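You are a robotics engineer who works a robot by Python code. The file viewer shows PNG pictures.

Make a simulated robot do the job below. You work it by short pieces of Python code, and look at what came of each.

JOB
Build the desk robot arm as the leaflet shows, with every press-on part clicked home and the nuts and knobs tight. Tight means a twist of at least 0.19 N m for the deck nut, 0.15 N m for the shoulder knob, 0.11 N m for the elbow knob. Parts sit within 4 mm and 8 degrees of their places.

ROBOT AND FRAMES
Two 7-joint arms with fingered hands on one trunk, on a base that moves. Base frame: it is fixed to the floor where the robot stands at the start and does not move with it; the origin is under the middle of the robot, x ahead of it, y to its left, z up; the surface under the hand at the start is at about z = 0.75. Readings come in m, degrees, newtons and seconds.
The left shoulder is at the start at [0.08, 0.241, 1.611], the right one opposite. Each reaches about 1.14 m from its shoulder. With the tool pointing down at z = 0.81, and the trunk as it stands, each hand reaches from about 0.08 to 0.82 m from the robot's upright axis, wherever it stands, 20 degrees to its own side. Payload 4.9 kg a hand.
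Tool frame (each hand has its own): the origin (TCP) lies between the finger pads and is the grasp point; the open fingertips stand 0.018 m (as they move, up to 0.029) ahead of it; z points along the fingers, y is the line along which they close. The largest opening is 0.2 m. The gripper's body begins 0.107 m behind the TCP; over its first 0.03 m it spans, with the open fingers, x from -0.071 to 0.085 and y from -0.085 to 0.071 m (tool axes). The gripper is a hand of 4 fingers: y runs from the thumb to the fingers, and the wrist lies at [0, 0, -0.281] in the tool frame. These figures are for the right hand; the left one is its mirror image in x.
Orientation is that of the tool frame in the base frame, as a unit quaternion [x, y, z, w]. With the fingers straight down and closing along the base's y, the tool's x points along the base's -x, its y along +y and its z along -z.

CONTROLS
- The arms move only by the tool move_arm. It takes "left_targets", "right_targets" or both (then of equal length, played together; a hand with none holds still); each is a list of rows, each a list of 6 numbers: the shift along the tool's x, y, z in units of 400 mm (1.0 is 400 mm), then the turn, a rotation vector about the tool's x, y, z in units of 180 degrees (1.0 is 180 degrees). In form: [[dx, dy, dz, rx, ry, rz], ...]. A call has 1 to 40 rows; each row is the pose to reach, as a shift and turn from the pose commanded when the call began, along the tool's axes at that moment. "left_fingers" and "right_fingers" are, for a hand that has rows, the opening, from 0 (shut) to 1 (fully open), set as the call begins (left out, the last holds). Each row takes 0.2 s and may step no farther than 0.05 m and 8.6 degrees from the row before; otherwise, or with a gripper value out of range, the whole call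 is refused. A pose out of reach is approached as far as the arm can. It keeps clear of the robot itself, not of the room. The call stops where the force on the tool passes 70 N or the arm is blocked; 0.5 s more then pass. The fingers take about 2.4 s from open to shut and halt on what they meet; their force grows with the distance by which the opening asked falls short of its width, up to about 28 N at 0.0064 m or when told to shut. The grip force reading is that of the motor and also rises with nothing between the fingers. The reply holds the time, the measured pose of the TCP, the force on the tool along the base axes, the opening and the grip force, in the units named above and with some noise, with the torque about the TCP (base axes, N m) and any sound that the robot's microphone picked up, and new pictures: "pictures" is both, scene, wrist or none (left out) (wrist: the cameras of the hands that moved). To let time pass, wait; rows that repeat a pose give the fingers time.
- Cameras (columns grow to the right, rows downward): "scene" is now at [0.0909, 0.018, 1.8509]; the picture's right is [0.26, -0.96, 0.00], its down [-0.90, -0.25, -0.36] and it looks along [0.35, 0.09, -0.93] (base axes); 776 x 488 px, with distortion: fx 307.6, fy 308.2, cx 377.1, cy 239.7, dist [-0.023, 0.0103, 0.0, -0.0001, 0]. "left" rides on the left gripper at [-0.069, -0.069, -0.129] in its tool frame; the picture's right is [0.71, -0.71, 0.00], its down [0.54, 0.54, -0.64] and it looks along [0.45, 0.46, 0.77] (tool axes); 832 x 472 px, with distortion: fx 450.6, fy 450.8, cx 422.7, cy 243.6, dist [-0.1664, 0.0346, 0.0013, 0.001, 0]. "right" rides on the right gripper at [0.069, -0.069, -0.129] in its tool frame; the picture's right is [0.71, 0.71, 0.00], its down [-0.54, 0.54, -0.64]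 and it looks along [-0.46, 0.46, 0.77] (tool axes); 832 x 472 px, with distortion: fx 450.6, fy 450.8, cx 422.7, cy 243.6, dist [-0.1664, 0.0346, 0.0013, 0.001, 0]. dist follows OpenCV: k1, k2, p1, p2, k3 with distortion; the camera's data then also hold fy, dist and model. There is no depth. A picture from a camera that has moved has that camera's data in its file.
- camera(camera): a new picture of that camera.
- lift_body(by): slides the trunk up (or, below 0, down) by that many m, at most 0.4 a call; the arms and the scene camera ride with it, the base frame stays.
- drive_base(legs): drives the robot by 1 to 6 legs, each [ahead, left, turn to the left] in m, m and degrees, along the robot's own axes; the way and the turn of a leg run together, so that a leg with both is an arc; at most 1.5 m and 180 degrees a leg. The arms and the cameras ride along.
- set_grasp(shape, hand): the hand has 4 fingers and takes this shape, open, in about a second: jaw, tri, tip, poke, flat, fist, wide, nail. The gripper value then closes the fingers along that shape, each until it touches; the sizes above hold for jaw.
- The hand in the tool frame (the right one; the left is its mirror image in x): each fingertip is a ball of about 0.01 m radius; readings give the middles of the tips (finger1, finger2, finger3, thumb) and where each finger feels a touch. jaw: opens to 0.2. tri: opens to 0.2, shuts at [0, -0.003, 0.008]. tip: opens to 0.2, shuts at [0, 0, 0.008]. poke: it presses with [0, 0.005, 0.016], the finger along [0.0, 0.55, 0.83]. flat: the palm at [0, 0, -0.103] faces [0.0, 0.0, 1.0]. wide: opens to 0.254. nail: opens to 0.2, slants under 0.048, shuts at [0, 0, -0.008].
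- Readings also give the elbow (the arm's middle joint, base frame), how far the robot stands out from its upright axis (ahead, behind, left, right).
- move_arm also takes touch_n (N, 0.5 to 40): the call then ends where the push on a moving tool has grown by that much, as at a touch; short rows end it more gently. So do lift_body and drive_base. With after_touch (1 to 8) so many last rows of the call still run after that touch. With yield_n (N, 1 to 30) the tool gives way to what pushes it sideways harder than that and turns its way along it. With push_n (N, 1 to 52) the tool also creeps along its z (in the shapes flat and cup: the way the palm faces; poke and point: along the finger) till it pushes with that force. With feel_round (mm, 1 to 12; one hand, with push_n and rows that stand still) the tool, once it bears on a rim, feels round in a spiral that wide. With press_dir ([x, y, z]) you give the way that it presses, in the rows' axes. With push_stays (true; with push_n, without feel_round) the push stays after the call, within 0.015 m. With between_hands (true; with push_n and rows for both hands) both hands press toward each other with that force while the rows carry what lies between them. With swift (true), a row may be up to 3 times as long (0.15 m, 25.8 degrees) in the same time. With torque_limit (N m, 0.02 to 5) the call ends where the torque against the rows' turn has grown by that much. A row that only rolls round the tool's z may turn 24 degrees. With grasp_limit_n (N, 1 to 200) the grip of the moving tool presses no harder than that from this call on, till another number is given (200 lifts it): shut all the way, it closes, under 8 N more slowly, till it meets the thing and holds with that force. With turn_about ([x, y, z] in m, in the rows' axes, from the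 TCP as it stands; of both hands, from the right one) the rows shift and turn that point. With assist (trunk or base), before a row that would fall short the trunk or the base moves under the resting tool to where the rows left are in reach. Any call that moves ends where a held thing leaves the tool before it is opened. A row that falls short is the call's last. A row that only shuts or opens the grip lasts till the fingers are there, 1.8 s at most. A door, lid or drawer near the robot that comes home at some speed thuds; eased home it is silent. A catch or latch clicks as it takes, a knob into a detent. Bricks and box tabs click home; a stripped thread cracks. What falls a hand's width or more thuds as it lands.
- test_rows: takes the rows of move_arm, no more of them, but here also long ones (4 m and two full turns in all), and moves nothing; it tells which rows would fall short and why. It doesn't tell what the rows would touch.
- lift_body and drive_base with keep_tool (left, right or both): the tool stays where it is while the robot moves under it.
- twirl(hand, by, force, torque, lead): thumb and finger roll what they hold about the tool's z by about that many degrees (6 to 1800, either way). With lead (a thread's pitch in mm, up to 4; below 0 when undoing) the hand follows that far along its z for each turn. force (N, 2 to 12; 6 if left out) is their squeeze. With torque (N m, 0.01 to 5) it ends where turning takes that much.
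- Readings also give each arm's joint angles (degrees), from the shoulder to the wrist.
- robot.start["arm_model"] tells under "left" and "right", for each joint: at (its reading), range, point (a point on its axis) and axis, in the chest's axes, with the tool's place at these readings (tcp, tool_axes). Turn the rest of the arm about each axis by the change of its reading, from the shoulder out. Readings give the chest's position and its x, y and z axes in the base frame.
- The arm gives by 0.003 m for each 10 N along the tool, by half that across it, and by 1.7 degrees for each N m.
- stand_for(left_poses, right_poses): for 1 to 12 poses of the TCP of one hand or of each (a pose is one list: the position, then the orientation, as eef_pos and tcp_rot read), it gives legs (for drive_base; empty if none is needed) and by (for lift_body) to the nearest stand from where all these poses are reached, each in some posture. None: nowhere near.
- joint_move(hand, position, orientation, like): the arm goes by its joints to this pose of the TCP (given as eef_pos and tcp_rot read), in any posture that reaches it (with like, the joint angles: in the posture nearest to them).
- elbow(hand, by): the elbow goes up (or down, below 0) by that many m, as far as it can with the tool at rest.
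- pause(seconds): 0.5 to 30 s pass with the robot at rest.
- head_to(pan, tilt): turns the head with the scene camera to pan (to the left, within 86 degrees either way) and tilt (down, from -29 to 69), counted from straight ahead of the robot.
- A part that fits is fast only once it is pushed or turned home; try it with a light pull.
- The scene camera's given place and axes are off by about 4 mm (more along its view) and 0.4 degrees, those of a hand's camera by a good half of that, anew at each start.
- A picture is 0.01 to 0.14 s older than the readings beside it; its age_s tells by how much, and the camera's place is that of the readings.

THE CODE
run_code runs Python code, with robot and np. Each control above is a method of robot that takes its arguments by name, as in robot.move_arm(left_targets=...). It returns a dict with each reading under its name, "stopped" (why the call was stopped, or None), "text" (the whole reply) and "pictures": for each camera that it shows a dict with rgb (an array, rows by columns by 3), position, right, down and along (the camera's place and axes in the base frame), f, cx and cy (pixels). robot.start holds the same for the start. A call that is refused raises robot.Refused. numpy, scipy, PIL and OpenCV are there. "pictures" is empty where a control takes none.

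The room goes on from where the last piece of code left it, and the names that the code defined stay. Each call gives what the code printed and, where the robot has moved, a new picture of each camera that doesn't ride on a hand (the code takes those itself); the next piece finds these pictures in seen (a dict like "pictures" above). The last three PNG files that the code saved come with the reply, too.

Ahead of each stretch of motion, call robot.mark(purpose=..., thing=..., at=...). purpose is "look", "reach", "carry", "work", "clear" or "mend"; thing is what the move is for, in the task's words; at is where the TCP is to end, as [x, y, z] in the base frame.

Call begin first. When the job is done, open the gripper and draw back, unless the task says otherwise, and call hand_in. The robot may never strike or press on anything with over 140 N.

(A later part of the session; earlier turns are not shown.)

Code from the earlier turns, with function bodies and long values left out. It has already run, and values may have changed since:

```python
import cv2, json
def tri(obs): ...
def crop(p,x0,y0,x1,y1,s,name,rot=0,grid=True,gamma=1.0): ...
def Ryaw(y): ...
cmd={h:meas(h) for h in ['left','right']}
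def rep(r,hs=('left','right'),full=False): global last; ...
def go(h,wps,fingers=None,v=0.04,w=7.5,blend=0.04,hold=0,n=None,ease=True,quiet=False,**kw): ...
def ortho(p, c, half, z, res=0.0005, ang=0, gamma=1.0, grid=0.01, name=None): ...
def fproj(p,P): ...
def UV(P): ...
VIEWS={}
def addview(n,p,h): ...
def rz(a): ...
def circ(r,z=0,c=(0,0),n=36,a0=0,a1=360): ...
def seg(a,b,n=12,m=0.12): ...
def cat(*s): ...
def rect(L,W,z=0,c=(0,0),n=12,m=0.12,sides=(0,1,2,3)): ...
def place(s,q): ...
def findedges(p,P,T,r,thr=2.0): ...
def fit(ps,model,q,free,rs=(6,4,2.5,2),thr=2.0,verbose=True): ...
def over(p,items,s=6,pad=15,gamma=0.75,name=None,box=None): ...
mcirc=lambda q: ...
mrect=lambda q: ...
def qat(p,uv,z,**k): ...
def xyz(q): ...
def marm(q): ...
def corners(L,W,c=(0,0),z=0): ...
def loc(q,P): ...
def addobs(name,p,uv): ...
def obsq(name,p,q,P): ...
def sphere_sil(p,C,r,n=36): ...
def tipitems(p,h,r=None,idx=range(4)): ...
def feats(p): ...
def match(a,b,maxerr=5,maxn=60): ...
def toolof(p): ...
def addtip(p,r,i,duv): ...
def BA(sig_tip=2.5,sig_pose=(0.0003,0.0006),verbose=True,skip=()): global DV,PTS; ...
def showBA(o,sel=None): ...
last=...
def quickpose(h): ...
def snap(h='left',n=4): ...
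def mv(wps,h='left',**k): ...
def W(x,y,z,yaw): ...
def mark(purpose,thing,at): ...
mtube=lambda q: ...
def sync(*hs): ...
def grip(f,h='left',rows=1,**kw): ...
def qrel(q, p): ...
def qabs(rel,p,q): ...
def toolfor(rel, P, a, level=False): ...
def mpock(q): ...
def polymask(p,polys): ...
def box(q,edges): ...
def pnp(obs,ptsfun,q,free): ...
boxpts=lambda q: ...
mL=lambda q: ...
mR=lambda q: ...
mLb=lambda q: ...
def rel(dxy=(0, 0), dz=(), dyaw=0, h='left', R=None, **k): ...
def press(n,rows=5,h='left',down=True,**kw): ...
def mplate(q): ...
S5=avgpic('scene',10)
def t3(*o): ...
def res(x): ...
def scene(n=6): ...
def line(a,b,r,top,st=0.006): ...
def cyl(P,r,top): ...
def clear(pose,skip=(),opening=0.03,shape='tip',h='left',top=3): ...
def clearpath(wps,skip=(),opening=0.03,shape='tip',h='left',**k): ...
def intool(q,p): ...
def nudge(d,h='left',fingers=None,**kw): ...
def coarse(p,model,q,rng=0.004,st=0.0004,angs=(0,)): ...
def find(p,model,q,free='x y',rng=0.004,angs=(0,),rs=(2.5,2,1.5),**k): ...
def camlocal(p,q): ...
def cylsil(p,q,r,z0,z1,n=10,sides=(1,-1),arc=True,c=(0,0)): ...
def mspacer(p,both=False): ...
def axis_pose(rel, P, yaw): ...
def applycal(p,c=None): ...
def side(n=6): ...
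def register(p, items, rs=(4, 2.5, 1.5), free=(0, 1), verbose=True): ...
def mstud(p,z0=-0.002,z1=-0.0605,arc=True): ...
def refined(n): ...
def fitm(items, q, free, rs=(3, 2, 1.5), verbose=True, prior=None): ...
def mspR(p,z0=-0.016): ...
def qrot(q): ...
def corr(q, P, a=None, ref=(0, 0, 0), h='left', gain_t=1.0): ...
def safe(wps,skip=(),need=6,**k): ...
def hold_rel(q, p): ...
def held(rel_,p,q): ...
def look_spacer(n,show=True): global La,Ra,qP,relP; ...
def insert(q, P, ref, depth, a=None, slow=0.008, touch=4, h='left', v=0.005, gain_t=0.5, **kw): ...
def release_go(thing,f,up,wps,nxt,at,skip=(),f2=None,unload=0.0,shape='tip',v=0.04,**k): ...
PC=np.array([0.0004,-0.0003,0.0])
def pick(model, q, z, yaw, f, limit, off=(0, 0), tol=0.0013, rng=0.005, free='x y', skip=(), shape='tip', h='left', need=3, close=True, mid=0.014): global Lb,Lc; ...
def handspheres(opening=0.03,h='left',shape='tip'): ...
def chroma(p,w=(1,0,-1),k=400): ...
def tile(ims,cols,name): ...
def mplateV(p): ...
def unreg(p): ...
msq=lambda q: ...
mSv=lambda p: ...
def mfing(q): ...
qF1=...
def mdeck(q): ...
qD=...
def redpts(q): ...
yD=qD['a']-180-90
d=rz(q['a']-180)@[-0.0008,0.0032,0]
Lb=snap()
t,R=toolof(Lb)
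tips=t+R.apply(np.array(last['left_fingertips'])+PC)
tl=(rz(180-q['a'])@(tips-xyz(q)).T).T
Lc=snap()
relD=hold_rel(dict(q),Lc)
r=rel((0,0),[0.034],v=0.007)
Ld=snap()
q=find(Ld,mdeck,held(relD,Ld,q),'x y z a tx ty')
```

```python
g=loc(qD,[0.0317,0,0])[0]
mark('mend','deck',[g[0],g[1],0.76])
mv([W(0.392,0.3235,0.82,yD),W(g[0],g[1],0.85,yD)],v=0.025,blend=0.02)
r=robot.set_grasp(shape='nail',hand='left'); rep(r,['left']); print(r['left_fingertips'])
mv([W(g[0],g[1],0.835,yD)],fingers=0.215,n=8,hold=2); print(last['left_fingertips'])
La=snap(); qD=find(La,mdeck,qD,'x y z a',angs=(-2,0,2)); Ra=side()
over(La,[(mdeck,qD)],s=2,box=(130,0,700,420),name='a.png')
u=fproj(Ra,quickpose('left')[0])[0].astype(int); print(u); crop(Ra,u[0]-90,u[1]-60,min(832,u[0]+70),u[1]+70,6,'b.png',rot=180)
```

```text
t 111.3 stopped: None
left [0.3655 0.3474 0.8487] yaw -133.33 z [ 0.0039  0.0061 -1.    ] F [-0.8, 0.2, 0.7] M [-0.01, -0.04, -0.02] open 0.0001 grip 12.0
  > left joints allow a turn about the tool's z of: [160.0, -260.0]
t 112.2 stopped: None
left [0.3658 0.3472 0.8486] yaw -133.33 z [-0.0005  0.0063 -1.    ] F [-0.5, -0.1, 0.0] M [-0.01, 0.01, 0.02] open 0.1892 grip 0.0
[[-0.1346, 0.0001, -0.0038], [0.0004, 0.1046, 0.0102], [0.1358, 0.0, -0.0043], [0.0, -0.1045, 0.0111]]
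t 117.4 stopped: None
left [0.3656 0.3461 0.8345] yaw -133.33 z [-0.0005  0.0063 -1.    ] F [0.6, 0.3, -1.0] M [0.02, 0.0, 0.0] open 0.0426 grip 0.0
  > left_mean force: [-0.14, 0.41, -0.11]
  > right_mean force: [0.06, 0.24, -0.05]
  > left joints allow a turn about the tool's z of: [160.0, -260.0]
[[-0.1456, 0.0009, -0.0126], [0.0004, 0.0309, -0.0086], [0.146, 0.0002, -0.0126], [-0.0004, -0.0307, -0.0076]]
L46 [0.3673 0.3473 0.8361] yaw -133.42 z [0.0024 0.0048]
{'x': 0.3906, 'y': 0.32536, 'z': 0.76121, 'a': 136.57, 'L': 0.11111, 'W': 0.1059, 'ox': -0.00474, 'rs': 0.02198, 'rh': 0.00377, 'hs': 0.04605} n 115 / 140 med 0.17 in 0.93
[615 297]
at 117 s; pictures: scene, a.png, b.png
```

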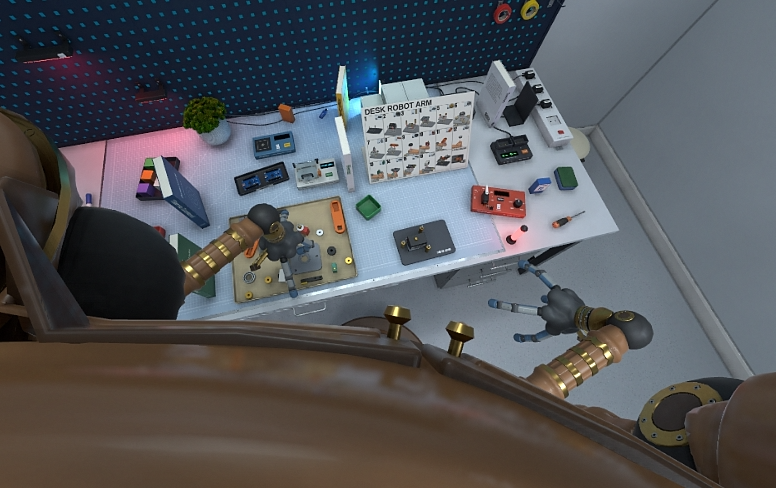

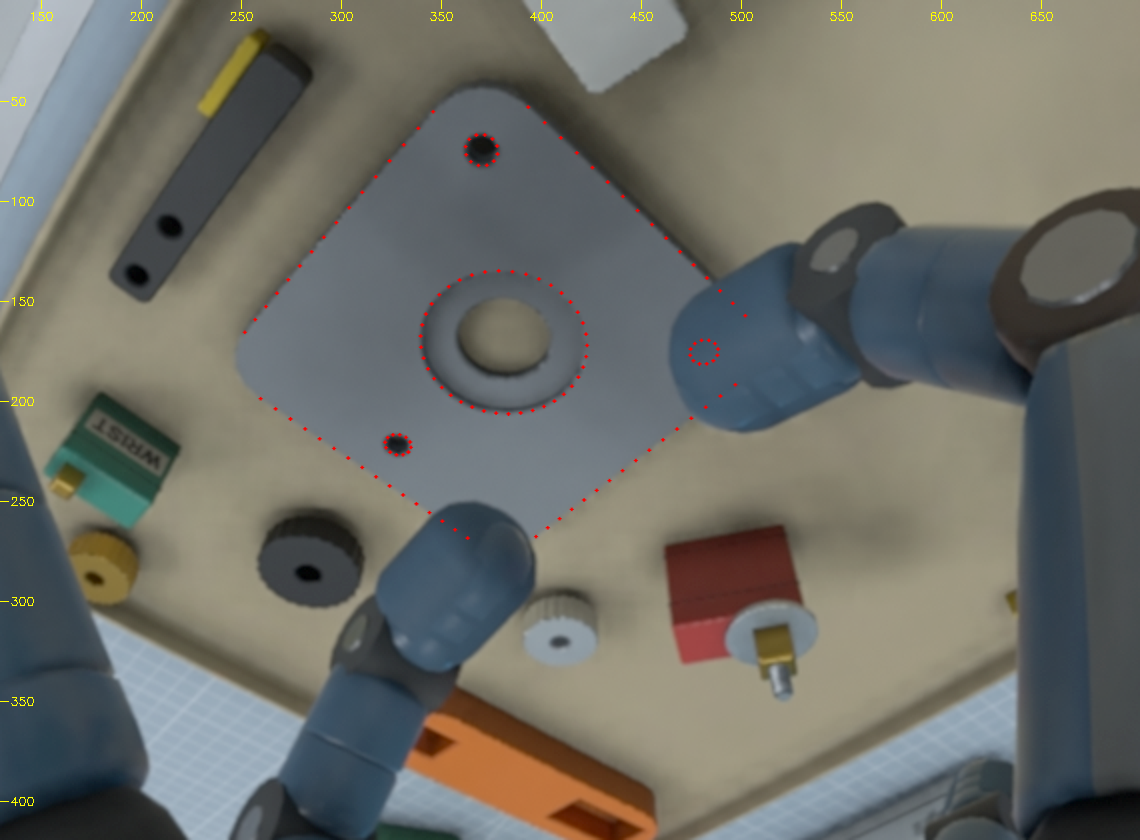

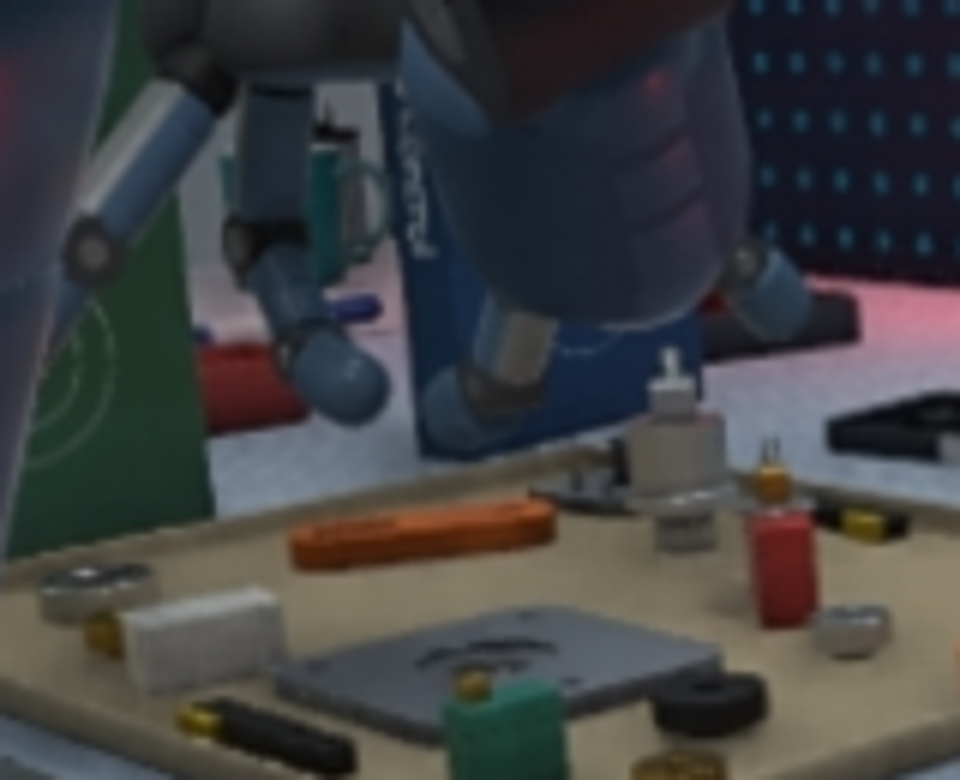

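```python
g=loc(qD,[0.0320,0,0])[0]-Ryaw(yD).apply(PC)
mv([W(g[0],g[1],0.79,yD),W(g[0],g[1],0.770,yD)],fingers=0.235,v=0.018,blend=0.01,hold=1)
Lb=snap(); q=find(Lb,mdeck,qD,'x y z a'); t,R=toolof(Lb)
tips=t+R.apply(np.array(last['left_fingertips'])+PC)
tl=(rz(-q['a'])@(tips-xyz(q)).T).T; print(tl*1000)
over(Lb,[(mdeck,q)],s=2,box=(130,0,700,420),name='a.png')
```

```text
t 119.0 stopped: None
left [0.3664 0.3467 0.7681] yaw -133.33 z [ 0.0026 -0.001  -1.    ] F [0.1, 0.0, -0.6] M [-0.03, -0.02, -0.01] open 0.0477 grip 0.1
  > left joints allow a turn about the tool's z of: [170.0, -260.0]
L47 [0.3671 0.3461 0.7692] yaw -133.26 z [ 0.0019 -0.0019]
{'x': 0.38992, 'y': 0.32449, 'z': 0.76073, 'a': 136.71, 'L': 0.11111, 'W': 0.1059, 'ox': -0.00474, 'rs': 0.02198, 'rh': 0.00377, 'hs': 0.04605} n 116 / 140 med 0.23 in 0.84
[[  30.8263  145.1259   21.0657]
 [  -1.5118   -0.59     17.1432]
 [  31.6717 -146.4737   21.0424]
 [  64.5876   -0.457    16.8633]]
at 119 s; pictures: scene, a.png
```

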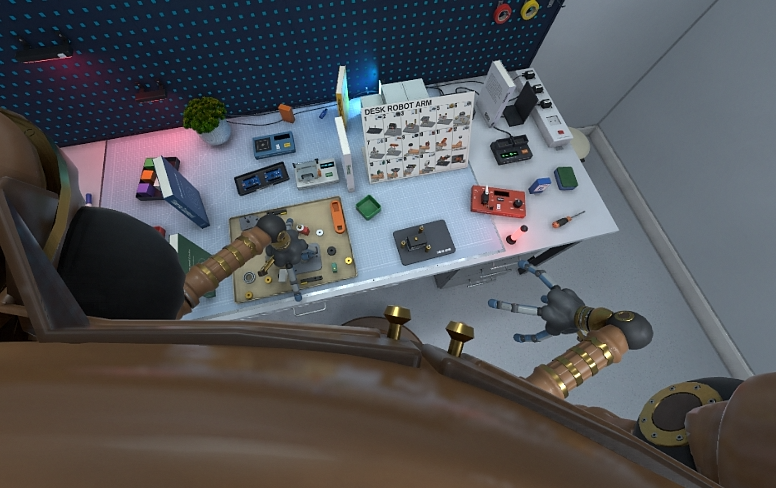

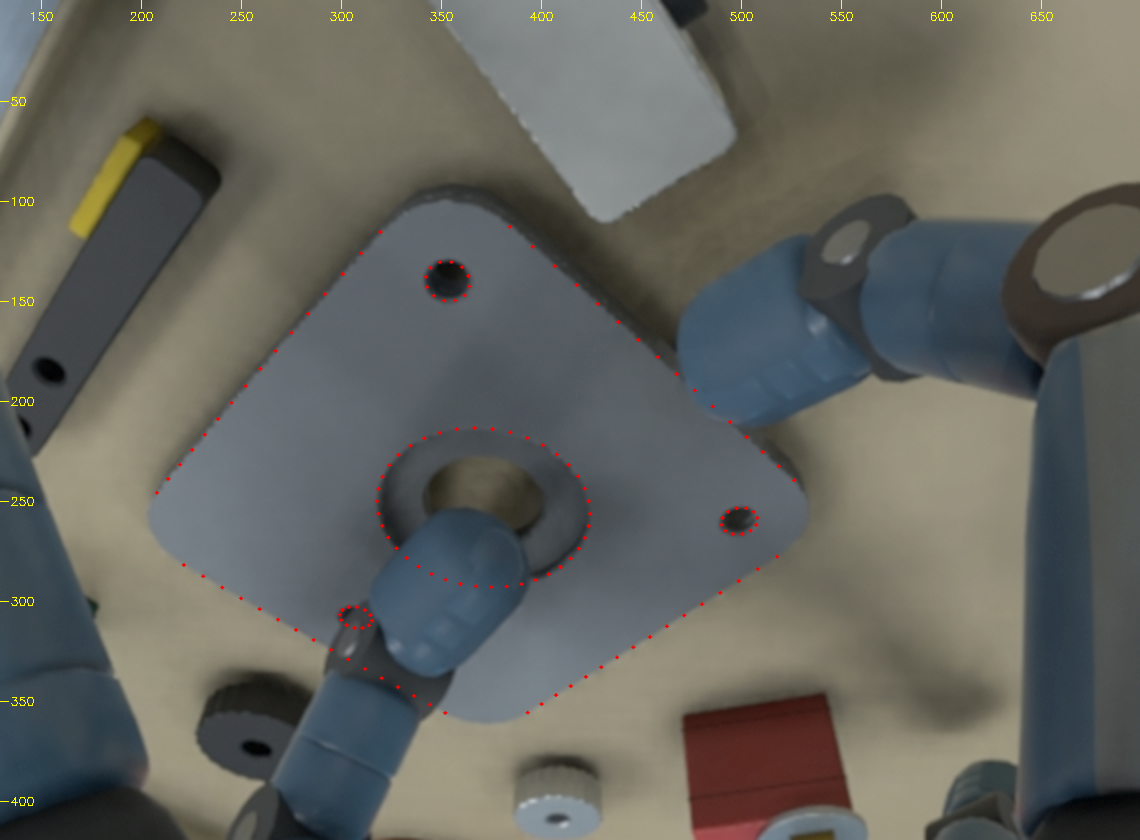

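```python
sync('left')
r=rel((0,0),[-0.017],v=0.004,touch_n=3)
Lb=snap(); q=find(Lb,mdeck,q,'x y z a'); t,R=toolof(Lb)
tips=t+R.apply(np.array(last['left_fingertips'])+PC)
tl=(rz(-q['a'])@(tips-xyz(q)).T).T; print(tl*1000)
```

```text
t 120.7 stopped: stopped in row 6 (left hand): the force on the tool changed by as much as was asked; the commanded pose now lies on the row's line, as far along as the tool got
left [0.3666 0.3478 0.7555] yaw -133.33 z [ 0.0034 -0.0029 -1.    ] F [-0.3, -1.0, 1.9] M [-0.01, -0.03, -0.03] open 0.0475 grip 0.0
  > left_touch: [-, [-0.0002, 0.0518, -0.0038], -, -]
  > left joints allow a turn about the tool's z of: [170.0, -260.0]
  > stopped in row 6 (left hand): the force on the tool changed by as much as was asked; the commanded pose now lies on the row's line, as far along as the tool got
L48 [0.3668 0.3471 0.7587] yaw -133.34 z [ 0.0036 -0.0009]
{'x': 0.38989, 'y': 0.32503, 'z': 0.76223, 'a': 136.57, 'L': 0.11111, 'W': 0.1059, 'ox': -0.00474, 'rs': 0.02198, 'rh': 0.00377, 'hs': 0.04605} n 113 / 140 med 0.25 in 0.84
[[  31.1778  145.0654    8.7633]
 [  -1.0096   -0.6914    5.1334]
 [  32.3291 -146.5327    9.2901]
 [  65.0895   -0.4897    4.8175]]
at 121 s; pictures: scene
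```

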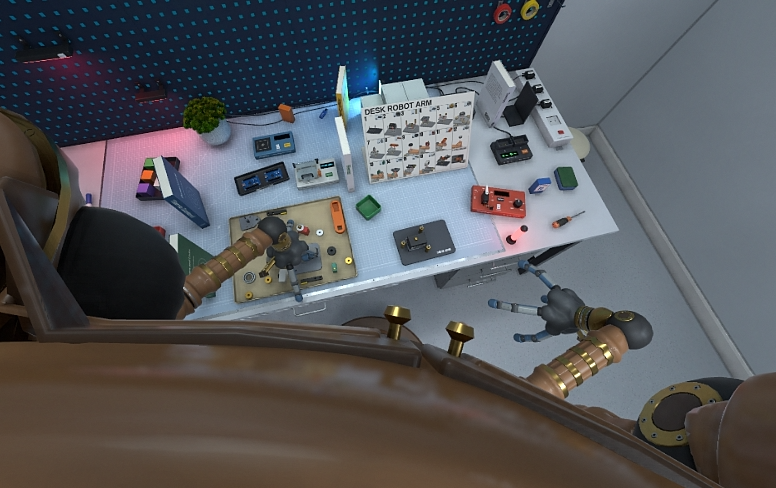

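```python
r=robot.move_arm(left_targets=[[0]*6]*4,left_fingers=0.0,grasp_limit_n=8,push_n=3); rep(r,['left']); print(r['left_fingertips'])
Lc=snap(); q=find(Lc,mdeck,q,'x y z a tx ty'); print(intool(q,Lc))
over(Lc,[(mdeck,q)],s=2,box=(130,0,700,420),name='a.png')
Ra=side(); crop(Ra,570,225,690,290,10,'b.png',rot=180)
```

```text
t 123.1 stopped: None
left [0.367  0.3475 0.7578] yaw -133.48 z [ 0.0102  0.0066 -0.9999] F [0.8, 0.6, 8.0] M [0.2, -0.15, 0.02] open 0.0336 grip 7.6
  > left_mean force: [1.34, 1.07, 5.46]
  > left_touch: [[-0.1304, 0.0002, 0.0061], [-0.0006, 0.0197, 0.0005], [0.1307, 0.0007, 0.0063], [0.0, -0.0189, -0.0048]]
  > right_mean force: [-0.04, 0.03, -0.16]
  > left joints allow a turn about the tool's z of: [170.0, -260.0]
[[-0.1297, -0.0003, -0.0008], [-0.0004, 0.0256, -0.0078], [0.1312, -0.0002, -0.0016], [-0.0003, -0.0263, -0.0091]]
L49 [0.3672 0.3477 0.7595] yaw -133.25 z [0.0084 0.0075]
Traceback (most recent call last):
  File "code71", line 3, in <module>
    Lc=snap(); q=find(Lc,mdeck,q,'x y z a tx ty'); print(intool(q,Lc))
                 ~~~~^^^^^^^^^^^^^^^^^^^^^^^^^^^^
  File "code39", line 19, in find
    def find(p,model,q,free='x y',rng=0.004,angs=(0,),rs=(2.5,2,1.5),**k): return fit(p,model,coarse(p,model,q,rng,angs=angs),free,rs=rs,**k)
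                                                                                  ~~~^^^^^^^^^^^^^^^^^^^^^^^^^^^^^^^^^^^^^^^^^^^^^^^^^^^^^^^^
  File "code15", line 62, in fit
    s=least_squares(res,np.array([q[k] for k in free])/sc,loss='cauchy',f_scale=max(0.4,r/5),diff_step=1e-6,x_scale=1.0)
                                  ~^^^
KeyError: 'tx'
at 123 s; pictures: scene
```

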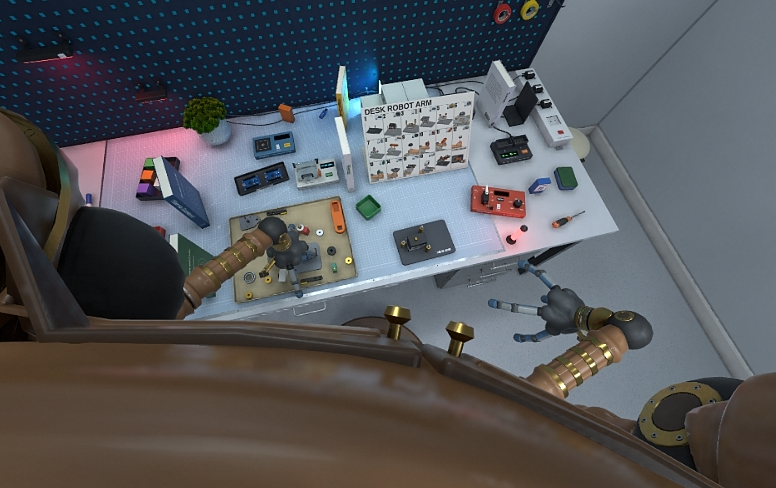

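```python
q=find(Lc,mdeck,dict(q,tx=0.01,ty=0.01),'x y z a tx ty'); print(intool(q,Lc))
over(Lc,[(mdeck,q)],s=4,box=(280,110,580,350),name='a.png')
Ra=side(); crop(Ra,570,225,690,290,10,'b.png',rot=180)
```

```text
{'x': 0.39043, 'y': 0.32667, 'z': 0.76229, 'a': 137.27, 'L': 0.11111, 'W': 0.1059, 'ox': -0.00474, 'rs': 0.02198, 'rh': 0.00377, 'hs': 0.04605, 'tx': 0.51, 'ty': 0.22} n 115 / 140 med 0.24 in 0.83
[ 0.0007  0.0313 -0.0027]
at 123 s; pictures: a.png, b.png
```

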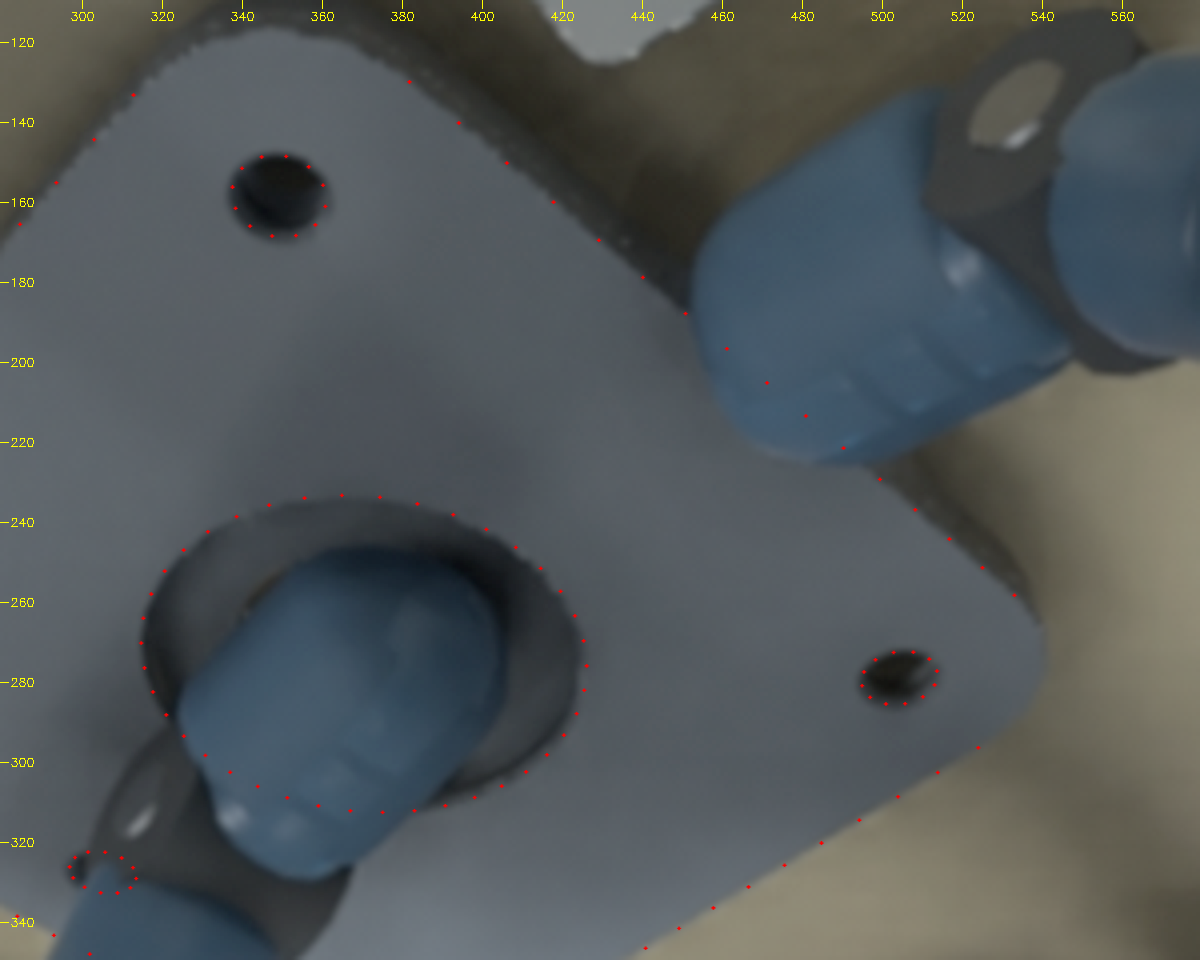

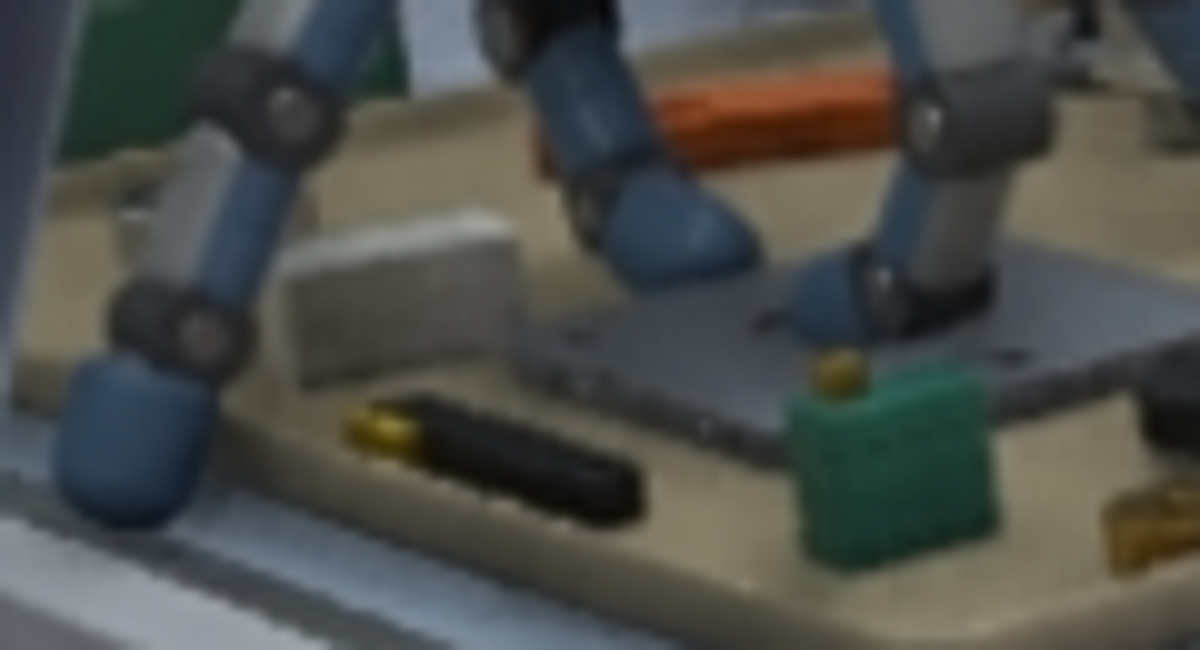

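```python
qD=dict(q,tx=0,ty=0,z=0.7605); qD.pop('tx');qD.pop('ty')
sync('left'); t,R=cmd['left']
go('left',[(t+[0,0,0.002],R)],fingers=0.225,n=2,quiet=True)
g=loc(qD,[qD['ox'],-0.0032,0])[0]; yD=qD['a']-270
mv([W(t[0],t[1],0.80,yD),W(g[0],g[1],0.835,yD)],v=0.025,blend=0.02)
r=robot.set_grasp(shape='jaw',hand='left'); rep(r,['left'])
La=snap(); qD=find(La,mdeck,qD,'x y z a',angs=(-2,0,2))
qF1=find(La,mfing,qF1,'x y a'); print('finger part',rz(180-qD['a'])@(loc(qF1,[0.04,-0.0066,0])[0]-xyz(qD))*1000)
yD=qD['a']-270; g=loc(qD,[qD['ox'],-0.0032,0])[0]-Ryaw(yD).apply(PC)
mv([W(g[0],g[1],0.83,yD),W(g[0],g[1],0.7865,yD)],fingers=0.597,v=0.008,blend=0.01,hold=1,grasp_limit_n=200)
def decktips():
    global q,Lb
    Lb=snap(); q=find(Lb,mdeck,qD,'x y z a'); t,R=toolof(Lb)
    tips=t+R.apply(np.array(last['left_fingertips'])+PC)
    tl=(rz(180-q['a'])@(tips-xyz(q)).T).T; print(tl*1000); return tl
tl=decktips()
```

```text
t 125.7 stopped: None
left [0.395  0.3248 0.8316] yaw -132.87 z [-0.0073 -0.0032 -1.    ] F [-0.5, 0.0, -0.2] M [-0.01, -0.03, 0.04] open 0.0462 grip 0.0
  > left joints allow a turn about the tool's z of: [170.0, -250.0]
t 126.6 stopped: None
left [0.395  0.3248 0.8321] yaw -132.87 z [-0.0073 -0.0032 -1.    ] F [-0.2, -0.1, 0.4] M [0.03, 0.0, 0.03] open 0.1921 grip 0.0
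  > left_touch: [-, -, [0.1098, 0.0008, 0.0172], -]
L50 [0.3956 0.3245 0.8326] yaw -132.93 z [-0.0074 -0.0054]
{'x': 0.39019, 'y': 0.32519, 'z': 0.76028, 'a': 137.27, 'L': 0.11111, 'W': 0.1059, 'ox': -0.00474, 'rs': 0.02198, 'rh': 0.00377, 'hs': 0.04605} n 133 / 140 med 0.18 in 0.95
{'x': 0.36623, 'y': 0.23188, 'z': 0.7655, 'a': 136.64, 'L': 0.078, 'W': 0.0132, 'e': 0.00663, 'rh': 0.00322, 'd': 0.01784} n 59 / 80 med 0.13 in 0.97
finger part [  5.7861 -77.7656   5.2196]
t 129.0 stopped: None
left [0.3968 0.3245 0.7878] yaw -132.87 z [ 0.0021  0.0053 -1.    ] F [0.8, 0.7, 0.7] M [0.12, -0.1, -0.03] open 0.098 grip 0.1
  > left_touch: [-, -, [0.0561, -0.0013, 0.0131], -]
  > left joints allow a turn about the tool's z of: [170.0, -250.0]
L51 [0.3957 0.3252 0.785 ] yaw -132.86 z [-0.0025  0.0002]
{'x': 0.38595, 'y': 0.32732, 'z': 0.7601, 'a': 136.57, 'L': 0.11111, 'W': 0.1059, 'ox': -0.00474, 'rs': 0.02198, 'rh': 0.00377, 'hs': 0.04605} n 32 / 140 med 0.25 in 0.75
[[  8.2097 -44.7814  19.1303]
 [ 56.9027   5.9096  18.7541]
 [  6.9966  65.6082  16.6585]
 [-50.1927   4.9344  18.9672]]
at 129 s; pictures: scene
```

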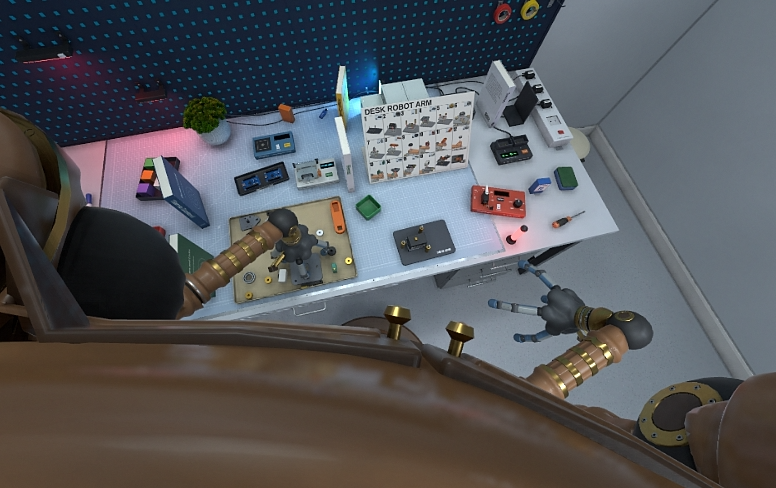

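```python
Ln=snap(); print(last['left_fingertips'])
crop(Ln,0,0,832,472,2,'a.png',gamma=0.8)
Ra=side(); Sn=scene()
tile([crop(Ra,520,215,690,320,6,None,rot=180),crop(Sn,265,205,355,290,8,None)],2,'b.png')
```

```text
L52 [0.3957 0.3252 0.785 ] yaw -132.86 z [-0.0025  0.0002]
[[-0.0503, -0.0005, 0.0058], [-0.0001, 0.0487, 0.006], [0.0601, -0.0006, 0.0081], [0.0, -0.0584, 0.006]]
at 129 s; pictures: a.png, b.png
```

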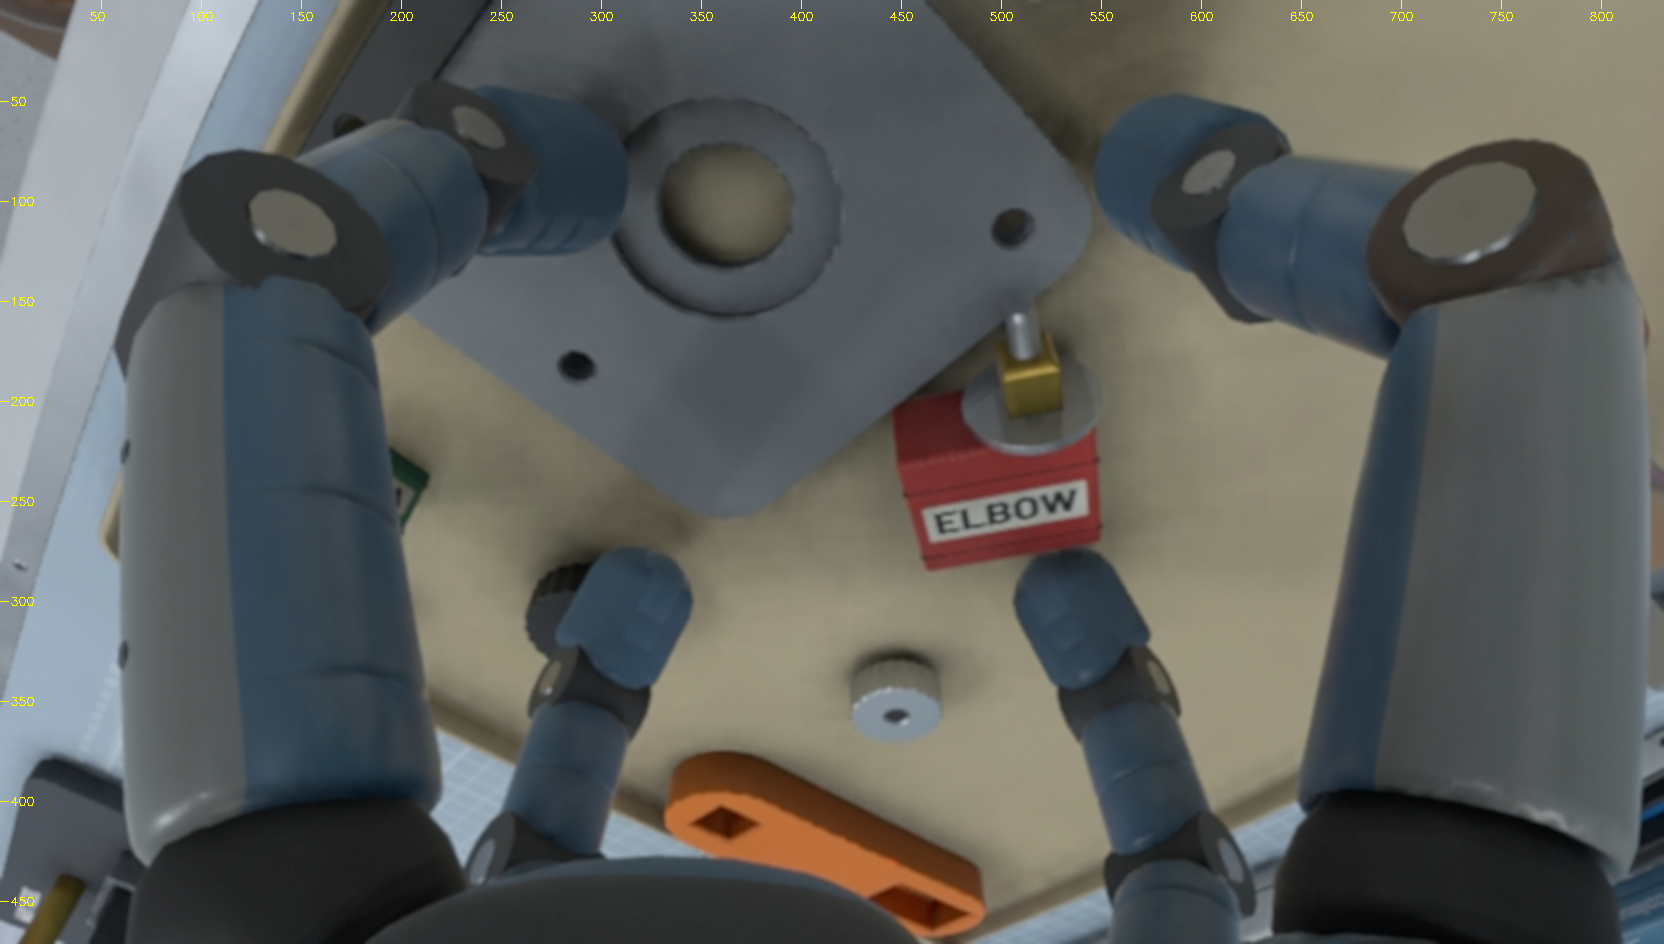

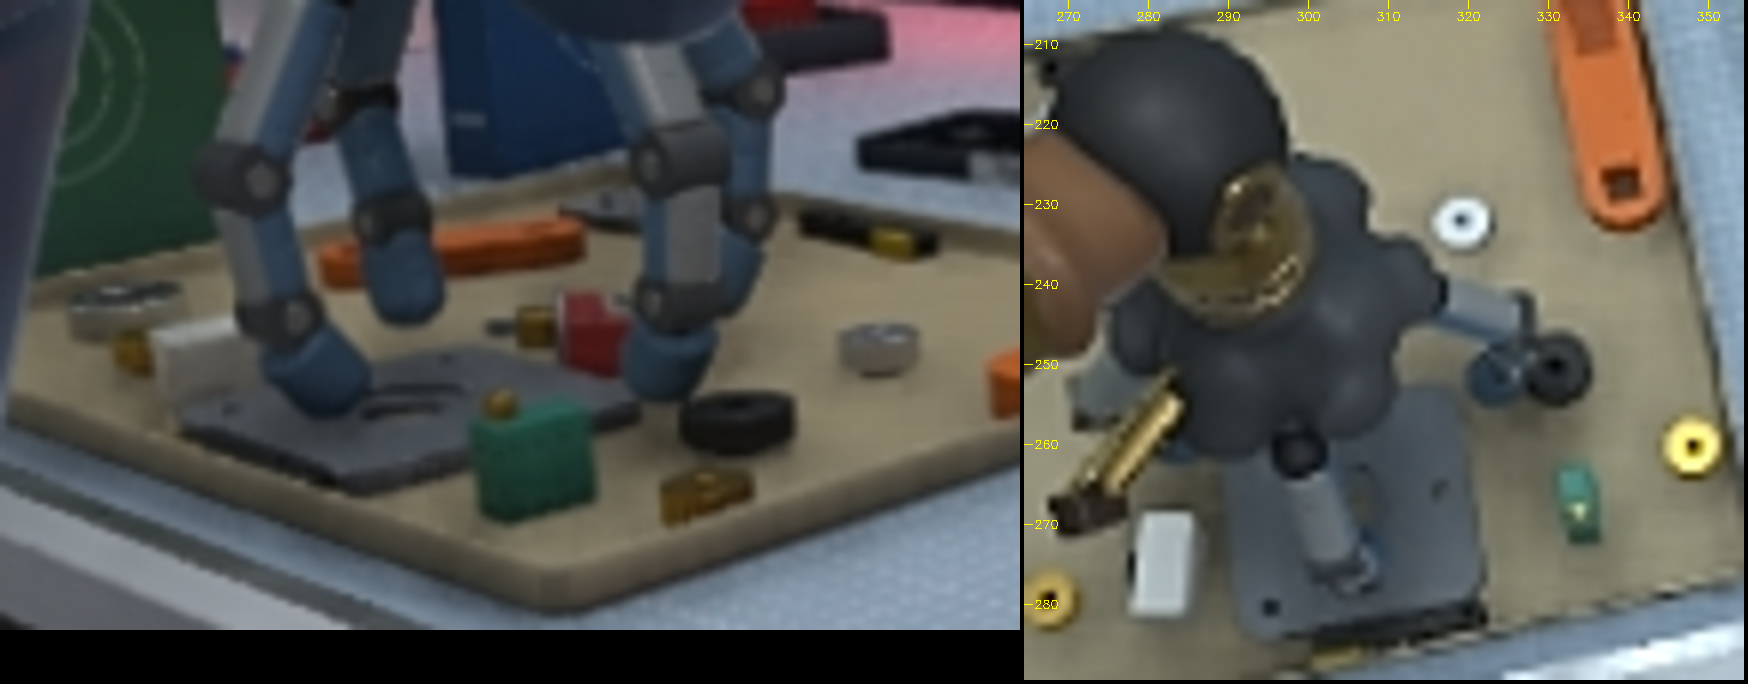

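```python
sync('left'); t,R=cmd['left']
mark('mend','deck',[0.372,0.302,0.85])
go('left',[(t+[0.001,0.001,0.03],R),(np.array([0.372,0.302,0.85]),Ryaw(yD))],v=0.015,blend=0.015)
La=snap(); LM=La
crop(La,0,0,832,472,2,'a.png',gamma=0.8); print(last['left_fingertips'])
```

```text
t 131.1 stopped: None
left [0.3713 0.3011 0.8512] yaw -132.82 z [-0.0029 -0.0034 -1.    ] F [0.4, -0.2, 0.7] M [0.03, -0.03, -0.02] open 0.1192 grip 0.1
  > left joints allow a turn about the tool's z of: [170.0, -240.0]
L53 [0.371  0.3008 0.8505] yaw -132.79 z [-0.0044 -0.0014]
[[-0.0688, -0.0006, 0.0072], [0.0005, 0.069, 0.0081], [0.0696, 0.0004, 0.0084], [-0.0001, -0.069, 0.0082]]
at 131 s; pictures: scene, a.png
```

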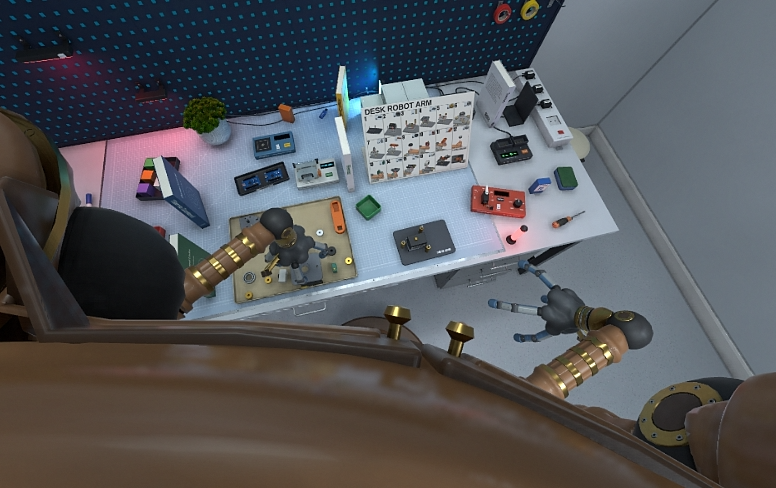

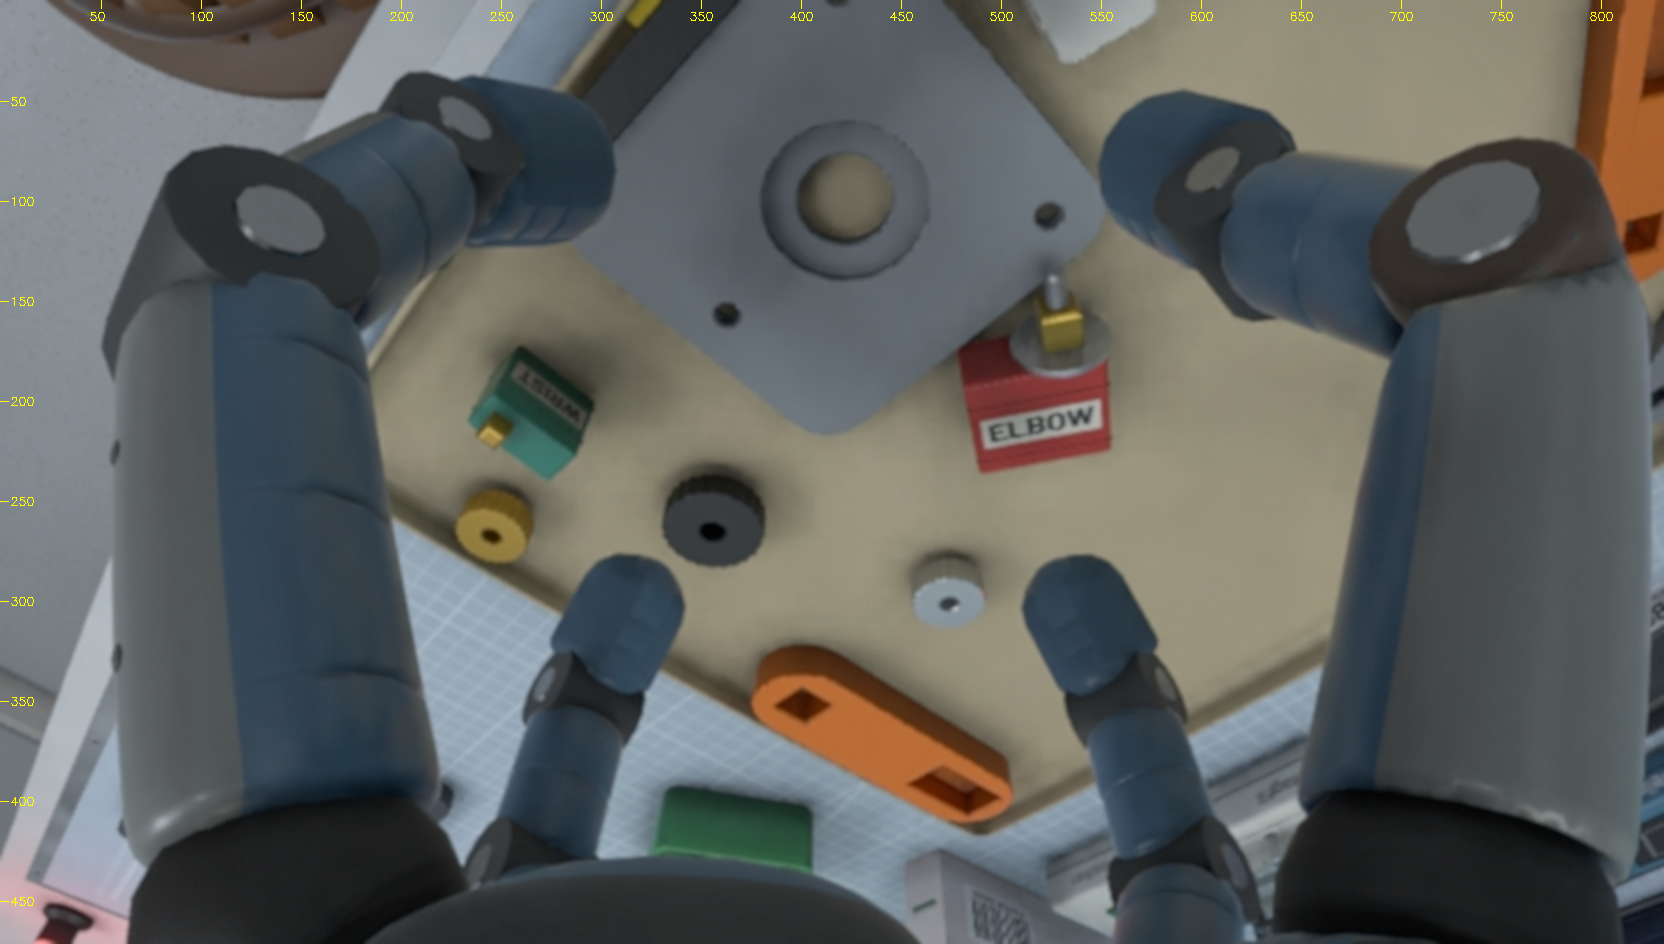

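```python
qD=find(La,mdeck,dict(qD,**qat(La,(422.5,99),0.7605)),'x y z a',angs=(-4,-2,0,2,4))
Sn=scene(8)
print('tray shift px',cv2.phaseCorrelate(S5['rgb'][192:236,326:350].mean(2),Sn['rgb'][192:236,326:350].mean(2))[0])
tile([ortho(La,xyz(qD),(0.14,0.14),0.765,res=0.0003,ang=qD['a']-180,gamma=0.7),ortho(VIEWS['L52'],xyz(qD),(0.14,0.14),0.765,res=0.0003,ang=qD['a']-180,gamma=0.7)],2,'a.png')
print(UV(xyz(qD)))
```

```text
{'x': 0.36061, 'y': 0.29909, 'z': 0.75926, 'a': 136.54, 'L': 0.11111, 'W': 0.1059, 'ox': -0.00474, 'rs': 0.02198, 'rh': 0.00377, 'hs': 0.04605} n 117 / 140 med 0.17 in 0.97
tray shift px (0.10100462460361825, 0.7636273050231068)
[0.0554 0.4652]
at 131 s; pictures: a.png
```

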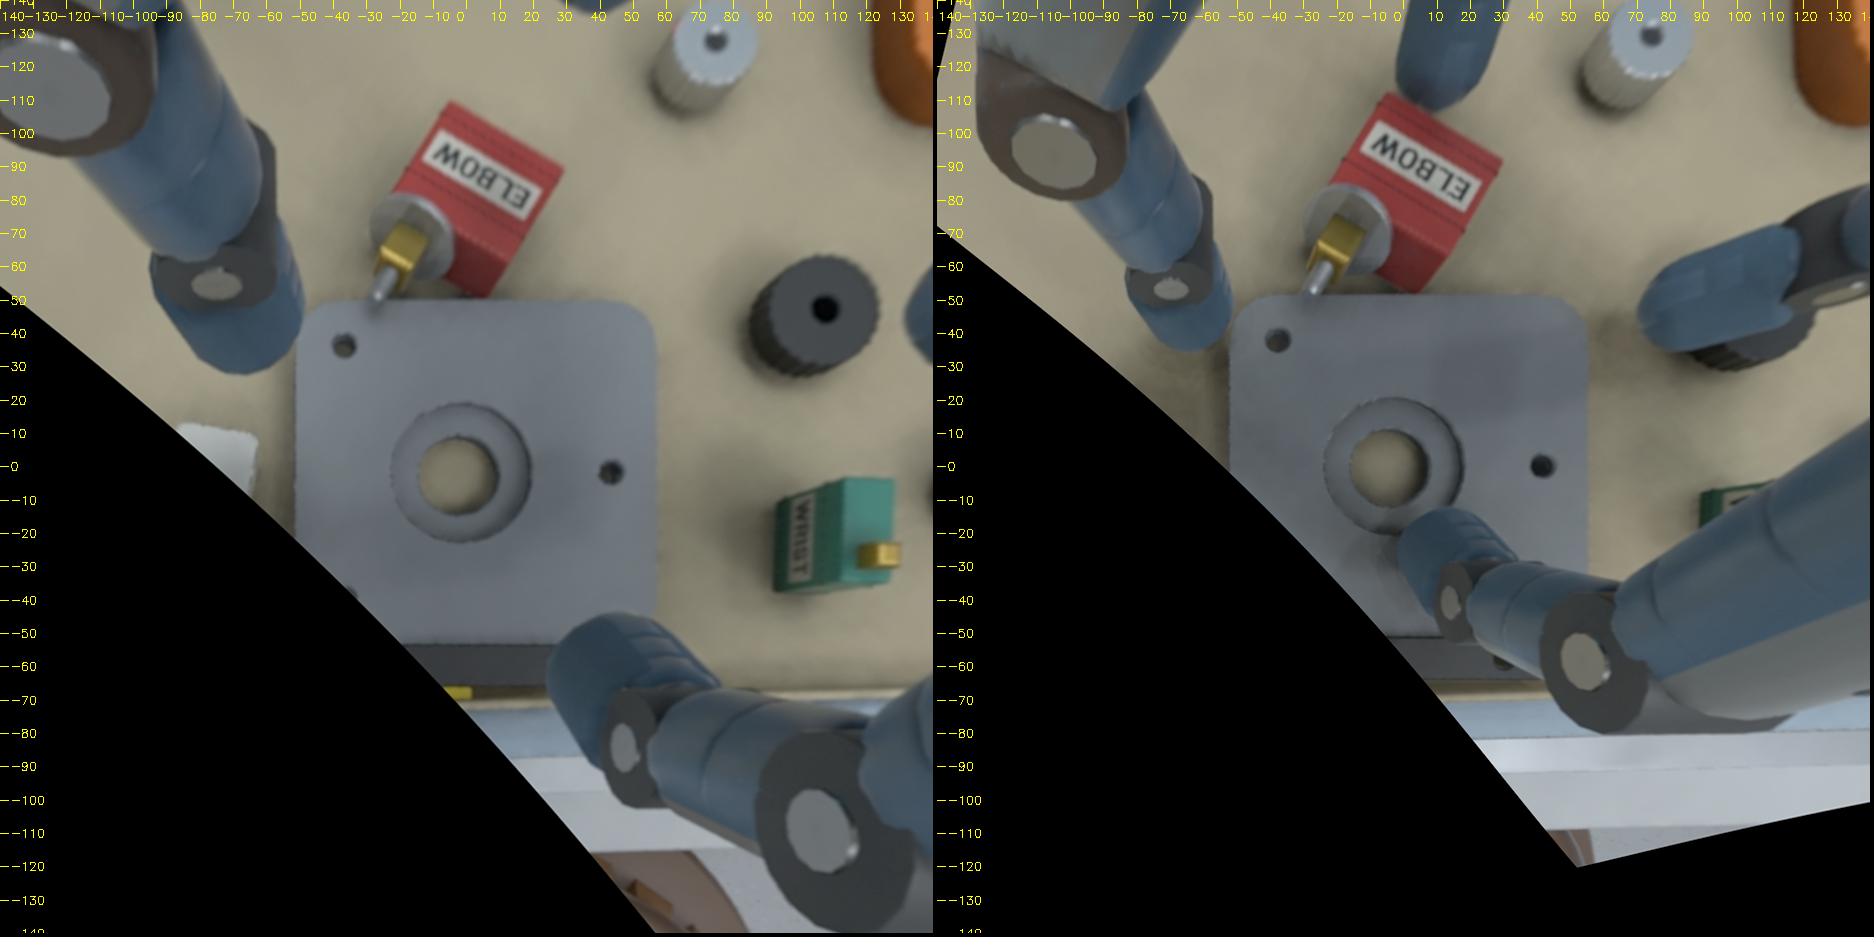

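```python
L52=VIEWS['L52']
tile([crop(La,465,125,570,245,7,None),crop(L52,435,140,565,295,6,None)],2,'a.png')
L47=VIEWS['L47'];L46=VIEWS['L46']
print('cam part corners',tri([(L47,(432,111)),(L46,(428,46))]),tri([(L47,(498,68)),(L46,(473,15))]))
```

```text
cam part corners (array([0.3212, 0.3472, 0.7711]), [array([ 1.6083, -0.0358]), array([-1.1422,  0.0352])]) (array([0.3089, 0.3661, 0.7657]), [array([ 0.6157, -0.2716]), array([-0.4293,  0.2038])])
at 131 s; pictures: a.png
```

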